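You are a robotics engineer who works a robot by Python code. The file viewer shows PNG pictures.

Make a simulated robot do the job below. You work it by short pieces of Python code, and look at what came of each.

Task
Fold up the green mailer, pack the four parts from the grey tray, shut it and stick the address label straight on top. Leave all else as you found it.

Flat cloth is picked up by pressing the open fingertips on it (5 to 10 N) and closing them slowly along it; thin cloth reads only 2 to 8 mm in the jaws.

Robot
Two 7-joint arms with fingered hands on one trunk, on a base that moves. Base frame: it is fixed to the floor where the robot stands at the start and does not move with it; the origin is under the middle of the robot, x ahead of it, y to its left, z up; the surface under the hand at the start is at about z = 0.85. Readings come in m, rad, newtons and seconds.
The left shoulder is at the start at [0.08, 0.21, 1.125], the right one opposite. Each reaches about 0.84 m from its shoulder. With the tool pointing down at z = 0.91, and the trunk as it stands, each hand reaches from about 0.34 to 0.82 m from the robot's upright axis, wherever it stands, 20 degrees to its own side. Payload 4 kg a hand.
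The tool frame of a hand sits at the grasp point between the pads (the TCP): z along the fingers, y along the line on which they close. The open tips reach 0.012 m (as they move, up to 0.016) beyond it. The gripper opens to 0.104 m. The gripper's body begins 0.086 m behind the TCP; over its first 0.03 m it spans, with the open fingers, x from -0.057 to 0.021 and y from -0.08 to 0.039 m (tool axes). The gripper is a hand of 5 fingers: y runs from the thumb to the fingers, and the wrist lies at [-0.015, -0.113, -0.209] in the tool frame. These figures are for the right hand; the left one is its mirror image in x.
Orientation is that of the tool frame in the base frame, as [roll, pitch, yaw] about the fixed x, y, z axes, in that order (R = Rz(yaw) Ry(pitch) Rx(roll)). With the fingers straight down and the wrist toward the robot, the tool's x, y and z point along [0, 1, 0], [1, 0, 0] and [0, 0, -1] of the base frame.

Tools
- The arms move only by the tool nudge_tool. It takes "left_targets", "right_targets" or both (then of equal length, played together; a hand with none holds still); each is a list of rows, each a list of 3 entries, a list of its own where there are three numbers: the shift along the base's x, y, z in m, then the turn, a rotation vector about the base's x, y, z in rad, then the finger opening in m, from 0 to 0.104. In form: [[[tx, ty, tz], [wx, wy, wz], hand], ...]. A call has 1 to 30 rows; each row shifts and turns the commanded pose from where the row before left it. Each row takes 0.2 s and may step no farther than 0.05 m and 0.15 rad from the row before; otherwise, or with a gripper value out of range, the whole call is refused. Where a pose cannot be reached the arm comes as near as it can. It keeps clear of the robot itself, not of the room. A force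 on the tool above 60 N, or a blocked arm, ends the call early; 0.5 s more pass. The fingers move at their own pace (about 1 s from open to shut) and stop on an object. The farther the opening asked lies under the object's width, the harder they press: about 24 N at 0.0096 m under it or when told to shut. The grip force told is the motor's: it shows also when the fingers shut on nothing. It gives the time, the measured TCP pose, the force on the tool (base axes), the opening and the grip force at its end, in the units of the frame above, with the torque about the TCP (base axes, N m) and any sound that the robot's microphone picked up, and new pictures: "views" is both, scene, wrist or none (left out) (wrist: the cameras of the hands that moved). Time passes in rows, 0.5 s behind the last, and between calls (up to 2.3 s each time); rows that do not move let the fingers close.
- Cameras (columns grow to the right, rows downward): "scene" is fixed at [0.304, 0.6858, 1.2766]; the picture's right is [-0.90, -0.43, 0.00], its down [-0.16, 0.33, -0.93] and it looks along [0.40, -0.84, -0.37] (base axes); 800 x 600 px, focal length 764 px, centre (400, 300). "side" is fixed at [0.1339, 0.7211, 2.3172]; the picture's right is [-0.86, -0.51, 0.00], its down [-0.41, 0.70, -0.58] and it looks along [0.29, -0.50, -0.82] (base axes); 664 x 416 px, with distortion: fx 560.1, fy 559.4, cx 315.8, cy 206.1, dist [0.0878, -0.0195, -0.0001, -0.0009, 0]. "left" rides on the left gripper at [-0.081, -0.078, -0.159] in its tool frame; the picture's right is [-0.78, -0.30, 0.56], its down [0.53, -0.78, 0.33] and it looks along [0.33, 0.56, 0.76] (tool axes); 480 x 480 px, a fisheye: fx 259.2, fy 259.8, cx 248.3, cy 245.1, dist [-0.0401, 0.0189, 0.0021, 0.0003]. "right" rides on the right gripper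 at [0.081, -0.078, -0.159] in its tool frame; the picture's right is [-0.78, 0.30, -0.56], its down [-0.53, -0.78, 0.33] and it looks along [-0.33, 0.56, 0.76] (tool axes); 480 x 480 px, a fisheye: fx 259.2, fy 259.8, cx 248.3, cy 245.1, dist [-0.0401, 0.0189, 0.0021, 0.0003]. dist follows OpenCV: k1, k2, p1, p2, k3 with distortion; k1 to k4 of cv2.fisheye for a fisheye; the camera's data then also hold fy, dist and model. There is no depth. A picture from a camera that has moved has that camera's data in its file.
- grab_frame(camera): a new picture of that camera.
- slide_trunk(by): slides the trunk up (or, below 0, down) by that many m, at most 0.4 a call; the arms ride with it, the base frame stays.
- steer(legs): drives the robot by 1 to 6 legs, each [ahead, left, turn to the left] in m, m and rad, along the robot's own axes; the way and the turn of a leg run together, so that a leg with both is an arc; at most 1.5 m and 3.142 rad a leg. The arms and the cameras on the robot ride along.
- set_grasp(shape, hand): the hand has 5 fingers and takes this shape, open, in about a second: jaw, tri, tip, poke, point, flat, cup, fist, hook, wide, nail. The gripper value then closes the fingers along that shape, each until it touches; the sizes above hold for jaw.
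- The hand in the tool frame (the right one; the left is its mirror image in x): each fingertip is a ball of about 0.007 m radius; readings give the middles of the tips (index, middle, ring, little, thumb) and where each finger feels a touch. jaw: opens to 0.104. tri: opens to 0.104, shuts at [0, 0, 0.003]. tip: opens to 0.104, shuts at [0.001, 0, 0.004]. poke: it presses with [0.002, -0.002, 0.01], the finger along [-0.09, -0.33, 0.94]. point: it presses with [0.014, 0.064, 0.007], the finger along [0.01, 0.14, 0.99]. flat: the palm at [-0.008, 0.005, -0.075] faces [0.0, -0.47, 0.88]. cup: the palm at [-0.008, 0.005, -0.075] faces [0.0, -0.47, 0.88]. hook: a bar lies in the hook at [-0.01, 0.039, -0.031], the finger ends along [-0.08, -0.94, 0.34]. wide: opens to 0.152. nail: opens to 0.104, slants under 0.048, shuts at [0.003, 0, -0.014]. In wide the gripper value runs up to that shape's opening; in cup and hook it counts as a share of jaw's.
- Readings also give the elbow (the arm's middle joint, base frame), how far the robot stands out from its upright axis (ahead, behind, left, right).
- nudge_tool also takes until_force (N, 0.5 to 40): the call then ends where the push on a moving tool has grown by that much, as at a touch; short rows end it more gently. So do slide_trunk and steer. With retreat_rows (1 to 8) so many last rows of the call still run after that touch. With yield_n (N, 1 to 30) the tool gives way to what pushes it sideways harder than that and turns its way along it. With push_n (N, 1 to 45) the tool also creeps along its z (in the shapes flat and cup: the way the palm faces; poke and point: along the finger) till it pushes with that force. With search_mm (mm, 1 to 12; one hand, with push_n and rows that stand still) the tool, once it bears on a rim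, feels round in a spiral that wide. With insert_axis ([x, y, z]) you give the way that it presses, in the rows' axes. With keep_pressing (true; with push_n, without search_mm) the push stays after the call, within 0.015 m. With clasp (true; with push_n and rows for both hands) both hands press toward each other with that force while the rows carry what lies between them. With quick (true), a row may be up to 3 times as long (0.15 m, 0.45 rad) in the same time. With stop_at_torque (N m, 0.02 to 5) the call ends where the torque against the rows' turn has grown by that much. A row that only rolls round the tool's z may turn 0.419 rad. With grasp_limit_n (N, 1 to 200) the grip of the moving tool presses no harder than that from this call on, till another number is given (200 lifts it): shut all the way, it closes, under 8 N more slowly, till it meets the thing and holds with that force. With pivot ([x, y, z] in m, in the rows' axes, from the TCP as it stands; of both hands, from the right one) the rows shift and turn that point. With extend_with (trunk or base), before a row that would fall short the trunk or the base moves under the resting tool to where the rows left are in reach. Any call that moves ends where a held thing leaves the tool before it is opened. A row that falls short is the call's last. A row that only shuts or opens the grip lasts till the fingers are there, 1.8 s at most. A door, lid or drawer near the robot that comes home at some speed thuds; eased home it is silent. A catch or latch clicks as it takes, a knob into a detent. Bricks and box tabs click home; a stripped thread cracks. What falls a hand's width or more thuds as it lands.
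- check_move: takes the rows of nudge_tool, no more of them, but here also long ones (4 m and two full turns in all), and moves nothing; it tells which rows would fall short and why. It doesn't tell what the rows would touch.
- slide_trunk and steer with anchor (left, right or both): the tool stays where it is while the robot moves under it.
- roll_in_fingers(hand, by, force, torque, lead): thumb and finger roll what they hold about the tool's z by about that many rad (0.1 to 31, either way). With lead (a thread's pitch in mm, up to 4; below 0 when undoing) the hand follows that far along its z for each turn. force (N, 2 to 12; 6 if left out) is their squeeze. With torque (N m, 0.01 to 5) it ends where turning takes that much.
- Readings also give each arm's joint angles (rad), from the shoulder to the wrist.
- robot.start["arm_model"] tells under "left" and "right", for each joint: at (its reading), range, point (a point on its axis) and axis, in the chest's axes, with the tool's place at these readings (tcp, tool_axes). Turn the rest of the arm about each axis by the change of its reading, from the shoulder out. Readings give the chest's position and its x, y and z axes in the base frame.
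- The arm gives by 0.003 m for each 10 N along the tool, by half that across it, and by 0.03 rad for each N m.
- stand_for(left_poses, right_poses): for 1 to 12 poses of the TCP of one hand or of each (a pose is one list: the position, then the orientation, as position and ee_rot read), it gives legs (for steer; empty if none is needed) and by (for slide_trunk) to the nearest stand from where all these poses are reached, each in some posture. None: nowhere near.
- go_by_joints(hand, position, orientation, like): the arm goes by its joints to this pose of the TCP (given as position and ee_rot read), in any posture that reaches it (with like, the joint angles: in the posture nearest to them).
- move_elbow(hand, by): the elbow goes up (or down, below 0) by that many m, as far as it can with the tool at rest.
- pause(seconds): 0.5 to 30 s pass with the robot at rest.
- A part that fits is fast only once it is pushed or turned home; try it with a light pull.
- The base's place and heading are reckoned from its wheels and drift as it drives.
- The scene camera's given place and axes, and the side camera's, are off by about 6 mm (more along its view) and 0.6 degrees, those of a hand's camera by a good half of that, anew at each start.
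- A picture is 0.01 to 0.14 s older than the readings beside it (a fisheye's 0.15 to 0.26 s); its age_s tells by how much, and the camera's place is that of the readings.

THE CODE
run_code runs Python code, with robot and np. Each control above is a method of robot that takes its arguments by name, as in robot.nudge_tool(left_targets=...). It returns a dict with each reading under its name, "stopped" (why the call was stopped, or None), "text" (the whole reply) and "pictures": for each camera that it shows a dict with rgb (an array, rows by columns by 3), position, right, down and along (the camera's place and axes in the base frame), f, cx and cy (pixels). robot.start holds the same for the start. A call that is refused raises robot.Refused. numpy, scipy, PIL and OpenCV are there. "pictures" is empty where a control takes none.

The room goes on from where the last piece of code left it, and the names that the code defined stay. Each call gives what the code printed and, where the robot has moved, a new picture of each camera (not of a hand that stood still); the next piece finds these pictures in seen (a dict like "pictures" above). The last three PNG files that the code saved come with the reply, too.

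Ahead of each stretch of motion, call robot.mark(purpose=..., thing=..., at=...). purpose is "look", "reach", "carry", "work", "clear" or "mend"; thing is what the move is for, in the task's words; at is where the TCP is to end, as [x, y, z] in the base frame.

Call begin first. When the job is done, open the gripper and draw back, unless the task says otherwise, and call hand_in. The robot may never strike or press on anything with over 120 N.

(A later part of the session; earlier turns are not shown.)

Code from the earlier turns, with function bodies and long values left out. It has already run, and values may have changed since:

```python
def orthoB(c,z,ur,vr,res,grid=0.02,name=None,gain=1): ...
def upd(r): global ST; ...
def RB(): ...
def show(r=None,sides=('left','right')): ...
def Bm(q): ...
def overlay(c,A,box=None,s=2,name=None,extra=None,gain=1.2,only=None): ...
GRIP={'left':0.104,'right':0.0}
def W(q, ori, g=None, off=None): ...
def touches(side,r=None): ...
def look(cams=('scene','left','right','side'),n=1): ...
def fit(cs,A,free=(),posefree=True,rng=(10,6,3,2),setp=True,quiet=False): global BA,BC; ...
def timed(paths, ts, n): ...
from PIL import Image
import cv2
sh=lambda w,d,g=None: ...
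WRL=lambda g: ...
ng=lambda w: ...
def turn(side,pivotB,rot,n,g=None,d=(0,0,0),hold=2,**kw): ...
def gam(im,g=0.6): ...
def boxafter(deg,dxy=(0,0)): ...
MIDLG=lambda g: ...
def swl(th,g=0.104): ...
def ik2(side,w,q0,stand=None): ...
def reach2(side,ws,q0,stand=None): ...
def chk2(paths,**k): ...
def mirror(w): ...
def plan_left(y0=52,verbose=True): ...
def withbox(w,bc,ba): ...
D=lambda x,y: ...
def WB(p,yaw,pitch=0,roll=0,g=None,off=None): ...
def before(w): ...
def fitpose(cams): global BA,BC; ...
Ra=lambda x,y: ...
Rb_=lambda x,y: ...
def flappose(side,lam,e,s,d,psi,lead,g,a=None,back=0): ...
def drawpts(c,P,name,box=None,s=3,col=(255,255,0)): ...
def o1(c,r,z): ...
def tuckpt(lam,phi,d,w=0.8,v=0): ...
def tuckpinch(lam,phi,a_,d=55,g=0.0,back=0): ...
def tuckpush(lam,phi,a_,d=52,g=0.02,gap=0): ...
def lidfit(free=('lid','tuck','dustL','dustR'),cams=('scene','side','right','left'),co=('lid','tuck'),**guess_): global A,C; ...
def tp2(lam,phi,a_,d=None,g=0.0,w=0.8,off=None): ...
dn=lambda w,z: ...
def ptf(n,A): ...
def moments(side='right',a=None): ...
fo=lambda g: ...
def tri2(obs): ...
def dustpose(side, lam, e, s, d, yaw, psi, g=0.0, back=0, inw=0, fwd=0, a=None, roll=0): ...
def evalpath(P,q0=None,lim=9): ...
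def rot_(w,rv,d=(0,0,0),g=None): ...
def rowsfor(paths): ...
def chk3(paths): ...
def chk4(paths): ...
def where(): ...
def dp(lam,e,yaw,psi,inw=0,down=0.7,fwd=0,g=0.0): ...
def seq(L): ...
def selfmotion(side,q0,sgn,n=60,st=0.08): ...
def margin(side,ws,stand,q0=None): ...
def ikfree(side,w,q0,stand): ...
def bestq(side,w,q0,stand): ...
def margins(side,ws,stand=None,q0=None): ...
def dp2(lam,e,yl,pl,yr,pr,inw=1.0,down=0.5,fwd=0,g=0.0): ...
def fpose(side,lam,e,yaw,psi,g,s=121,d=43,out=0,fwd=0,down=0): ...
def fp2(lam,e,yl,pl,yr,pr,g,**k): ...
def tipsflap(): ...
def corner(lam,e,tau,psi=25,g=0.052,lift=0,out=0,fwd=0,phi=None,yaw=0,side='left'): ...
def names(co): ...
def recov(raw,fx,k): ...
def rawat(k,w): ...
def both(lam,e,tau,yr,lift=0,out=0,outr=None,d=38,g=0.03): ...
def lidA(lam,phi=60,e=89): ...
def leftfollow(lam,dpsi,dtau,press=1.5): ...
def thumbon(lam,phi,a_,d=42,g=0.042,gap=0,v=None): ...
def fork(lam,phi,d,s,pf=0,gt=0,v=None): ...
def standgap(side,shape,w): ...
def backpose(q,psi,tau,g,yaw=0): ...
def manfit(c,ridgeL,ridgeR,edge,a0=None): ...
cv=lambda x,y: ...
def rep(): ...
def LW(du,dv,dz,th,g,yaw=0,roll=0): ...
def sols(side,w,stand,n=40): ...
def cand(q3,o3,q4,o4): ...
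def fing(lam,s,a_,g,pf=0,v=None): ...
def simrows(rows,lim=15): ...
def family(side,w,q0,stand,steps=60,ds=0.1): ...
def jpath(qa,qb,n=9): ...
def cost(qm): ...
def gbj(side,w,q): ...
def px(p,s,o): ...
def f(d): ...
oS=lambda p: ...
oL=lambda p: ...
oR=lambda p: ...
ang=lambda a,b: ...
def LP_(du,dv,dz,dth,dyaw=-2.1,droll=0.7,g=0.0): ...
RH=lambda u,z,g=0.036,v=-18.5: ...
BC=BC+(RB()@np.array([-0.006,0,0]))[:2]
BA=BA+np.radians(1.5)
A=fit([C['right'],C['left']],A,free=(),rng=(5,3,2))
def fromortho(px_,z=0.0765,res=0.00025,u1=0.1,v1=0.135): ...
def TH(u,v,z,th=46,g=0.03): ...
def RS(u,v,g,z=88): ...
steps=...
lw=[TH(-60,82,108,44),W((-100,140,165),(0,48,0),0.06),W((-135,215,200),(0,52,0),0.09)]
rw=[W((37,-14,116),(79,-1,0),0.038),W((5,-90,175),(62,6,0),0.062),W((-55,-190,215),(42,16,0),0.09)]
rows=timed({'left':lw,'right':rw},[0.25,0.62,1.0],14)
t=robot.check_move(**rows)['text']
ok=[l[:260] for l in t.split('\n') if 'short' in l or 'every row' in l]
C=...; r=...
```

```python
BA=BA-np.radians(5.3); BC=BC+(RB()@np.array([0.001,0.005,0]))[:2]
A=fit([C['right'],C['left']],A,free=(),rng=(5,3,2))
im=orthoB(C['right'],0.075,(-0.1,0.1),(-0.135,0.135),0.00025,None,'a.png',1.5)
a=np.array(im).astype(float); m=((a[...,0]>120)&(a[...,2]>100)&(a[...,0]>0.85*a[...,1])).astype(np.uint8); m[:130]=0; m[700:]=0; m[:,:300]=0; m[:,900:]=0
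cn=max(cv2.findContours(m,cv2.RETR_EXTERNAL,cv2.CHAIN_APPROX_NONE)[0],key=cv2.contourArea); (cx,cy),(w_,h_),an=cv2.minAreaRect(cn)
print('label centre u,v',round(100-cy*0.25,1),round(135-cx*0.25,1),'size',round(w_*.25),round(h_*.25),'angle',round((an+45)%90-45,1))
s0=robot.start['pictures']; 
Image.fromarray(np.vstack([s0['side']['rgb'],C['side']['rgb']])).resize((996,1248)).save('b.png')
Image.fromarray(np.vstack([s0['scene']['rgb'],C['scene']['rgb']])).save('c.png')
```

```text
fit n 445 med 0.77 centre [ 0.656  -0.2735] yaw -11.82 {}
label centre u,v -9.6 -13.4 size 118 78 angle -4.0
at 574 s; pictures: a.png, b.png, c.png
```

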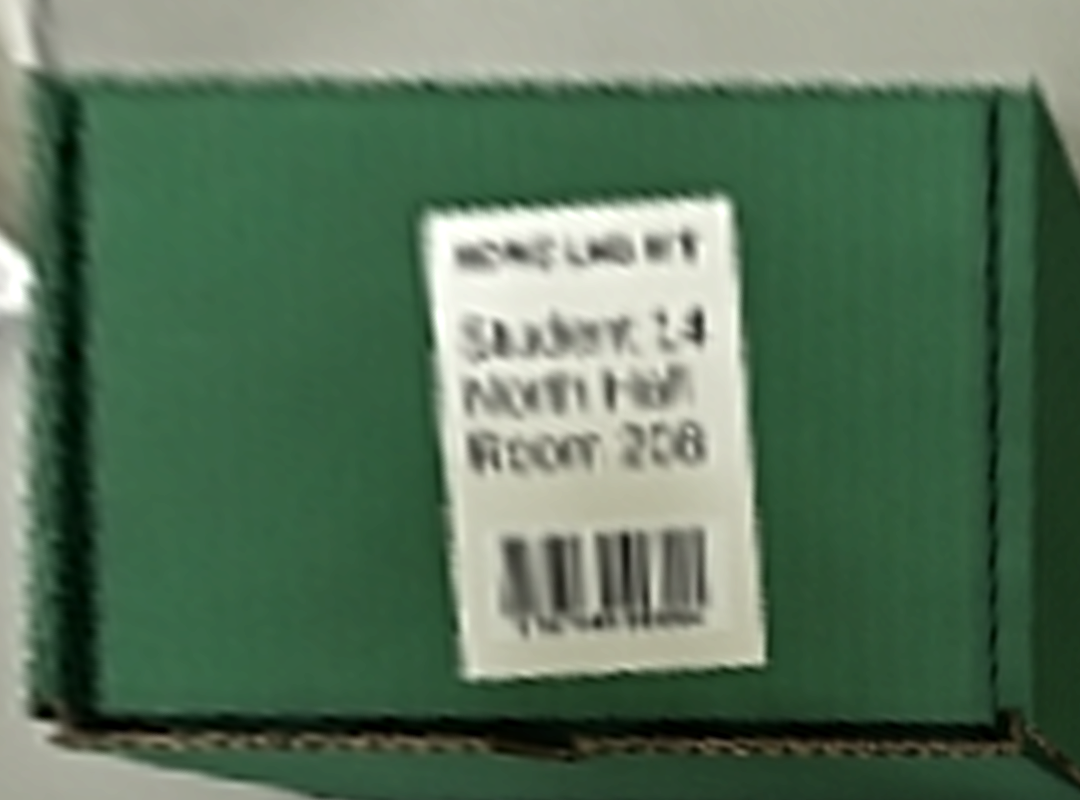

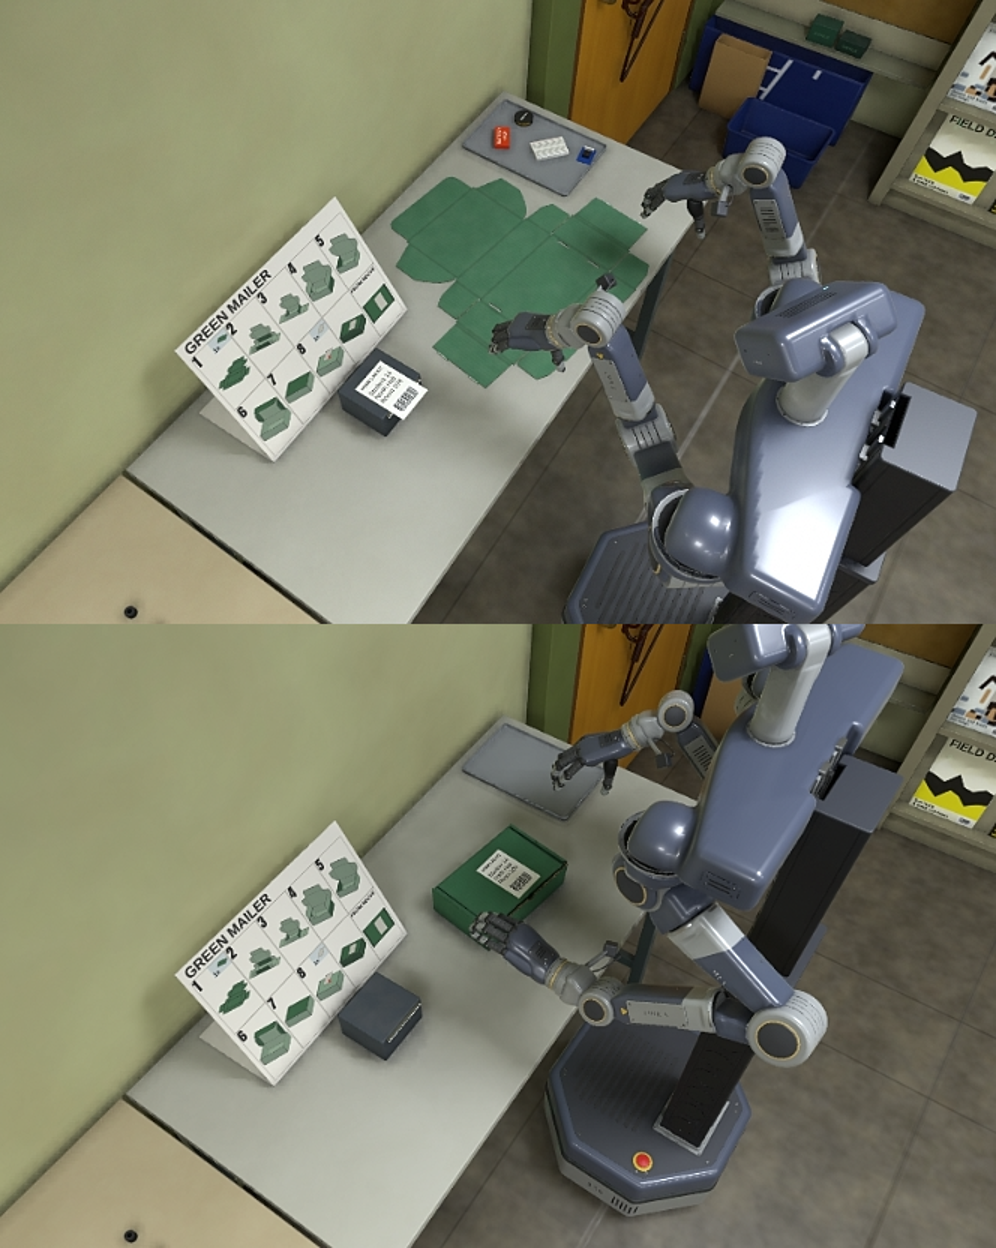

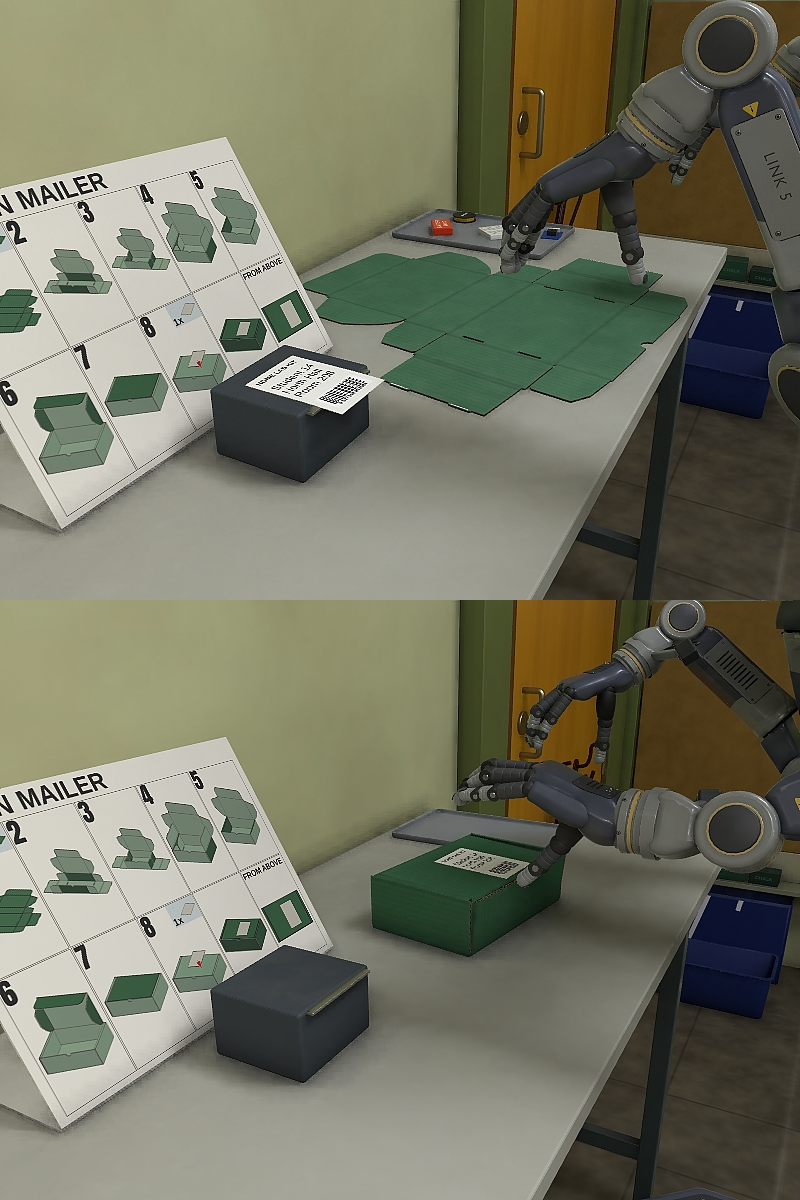

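Request:
hand_in()

```text
Handed in.
```

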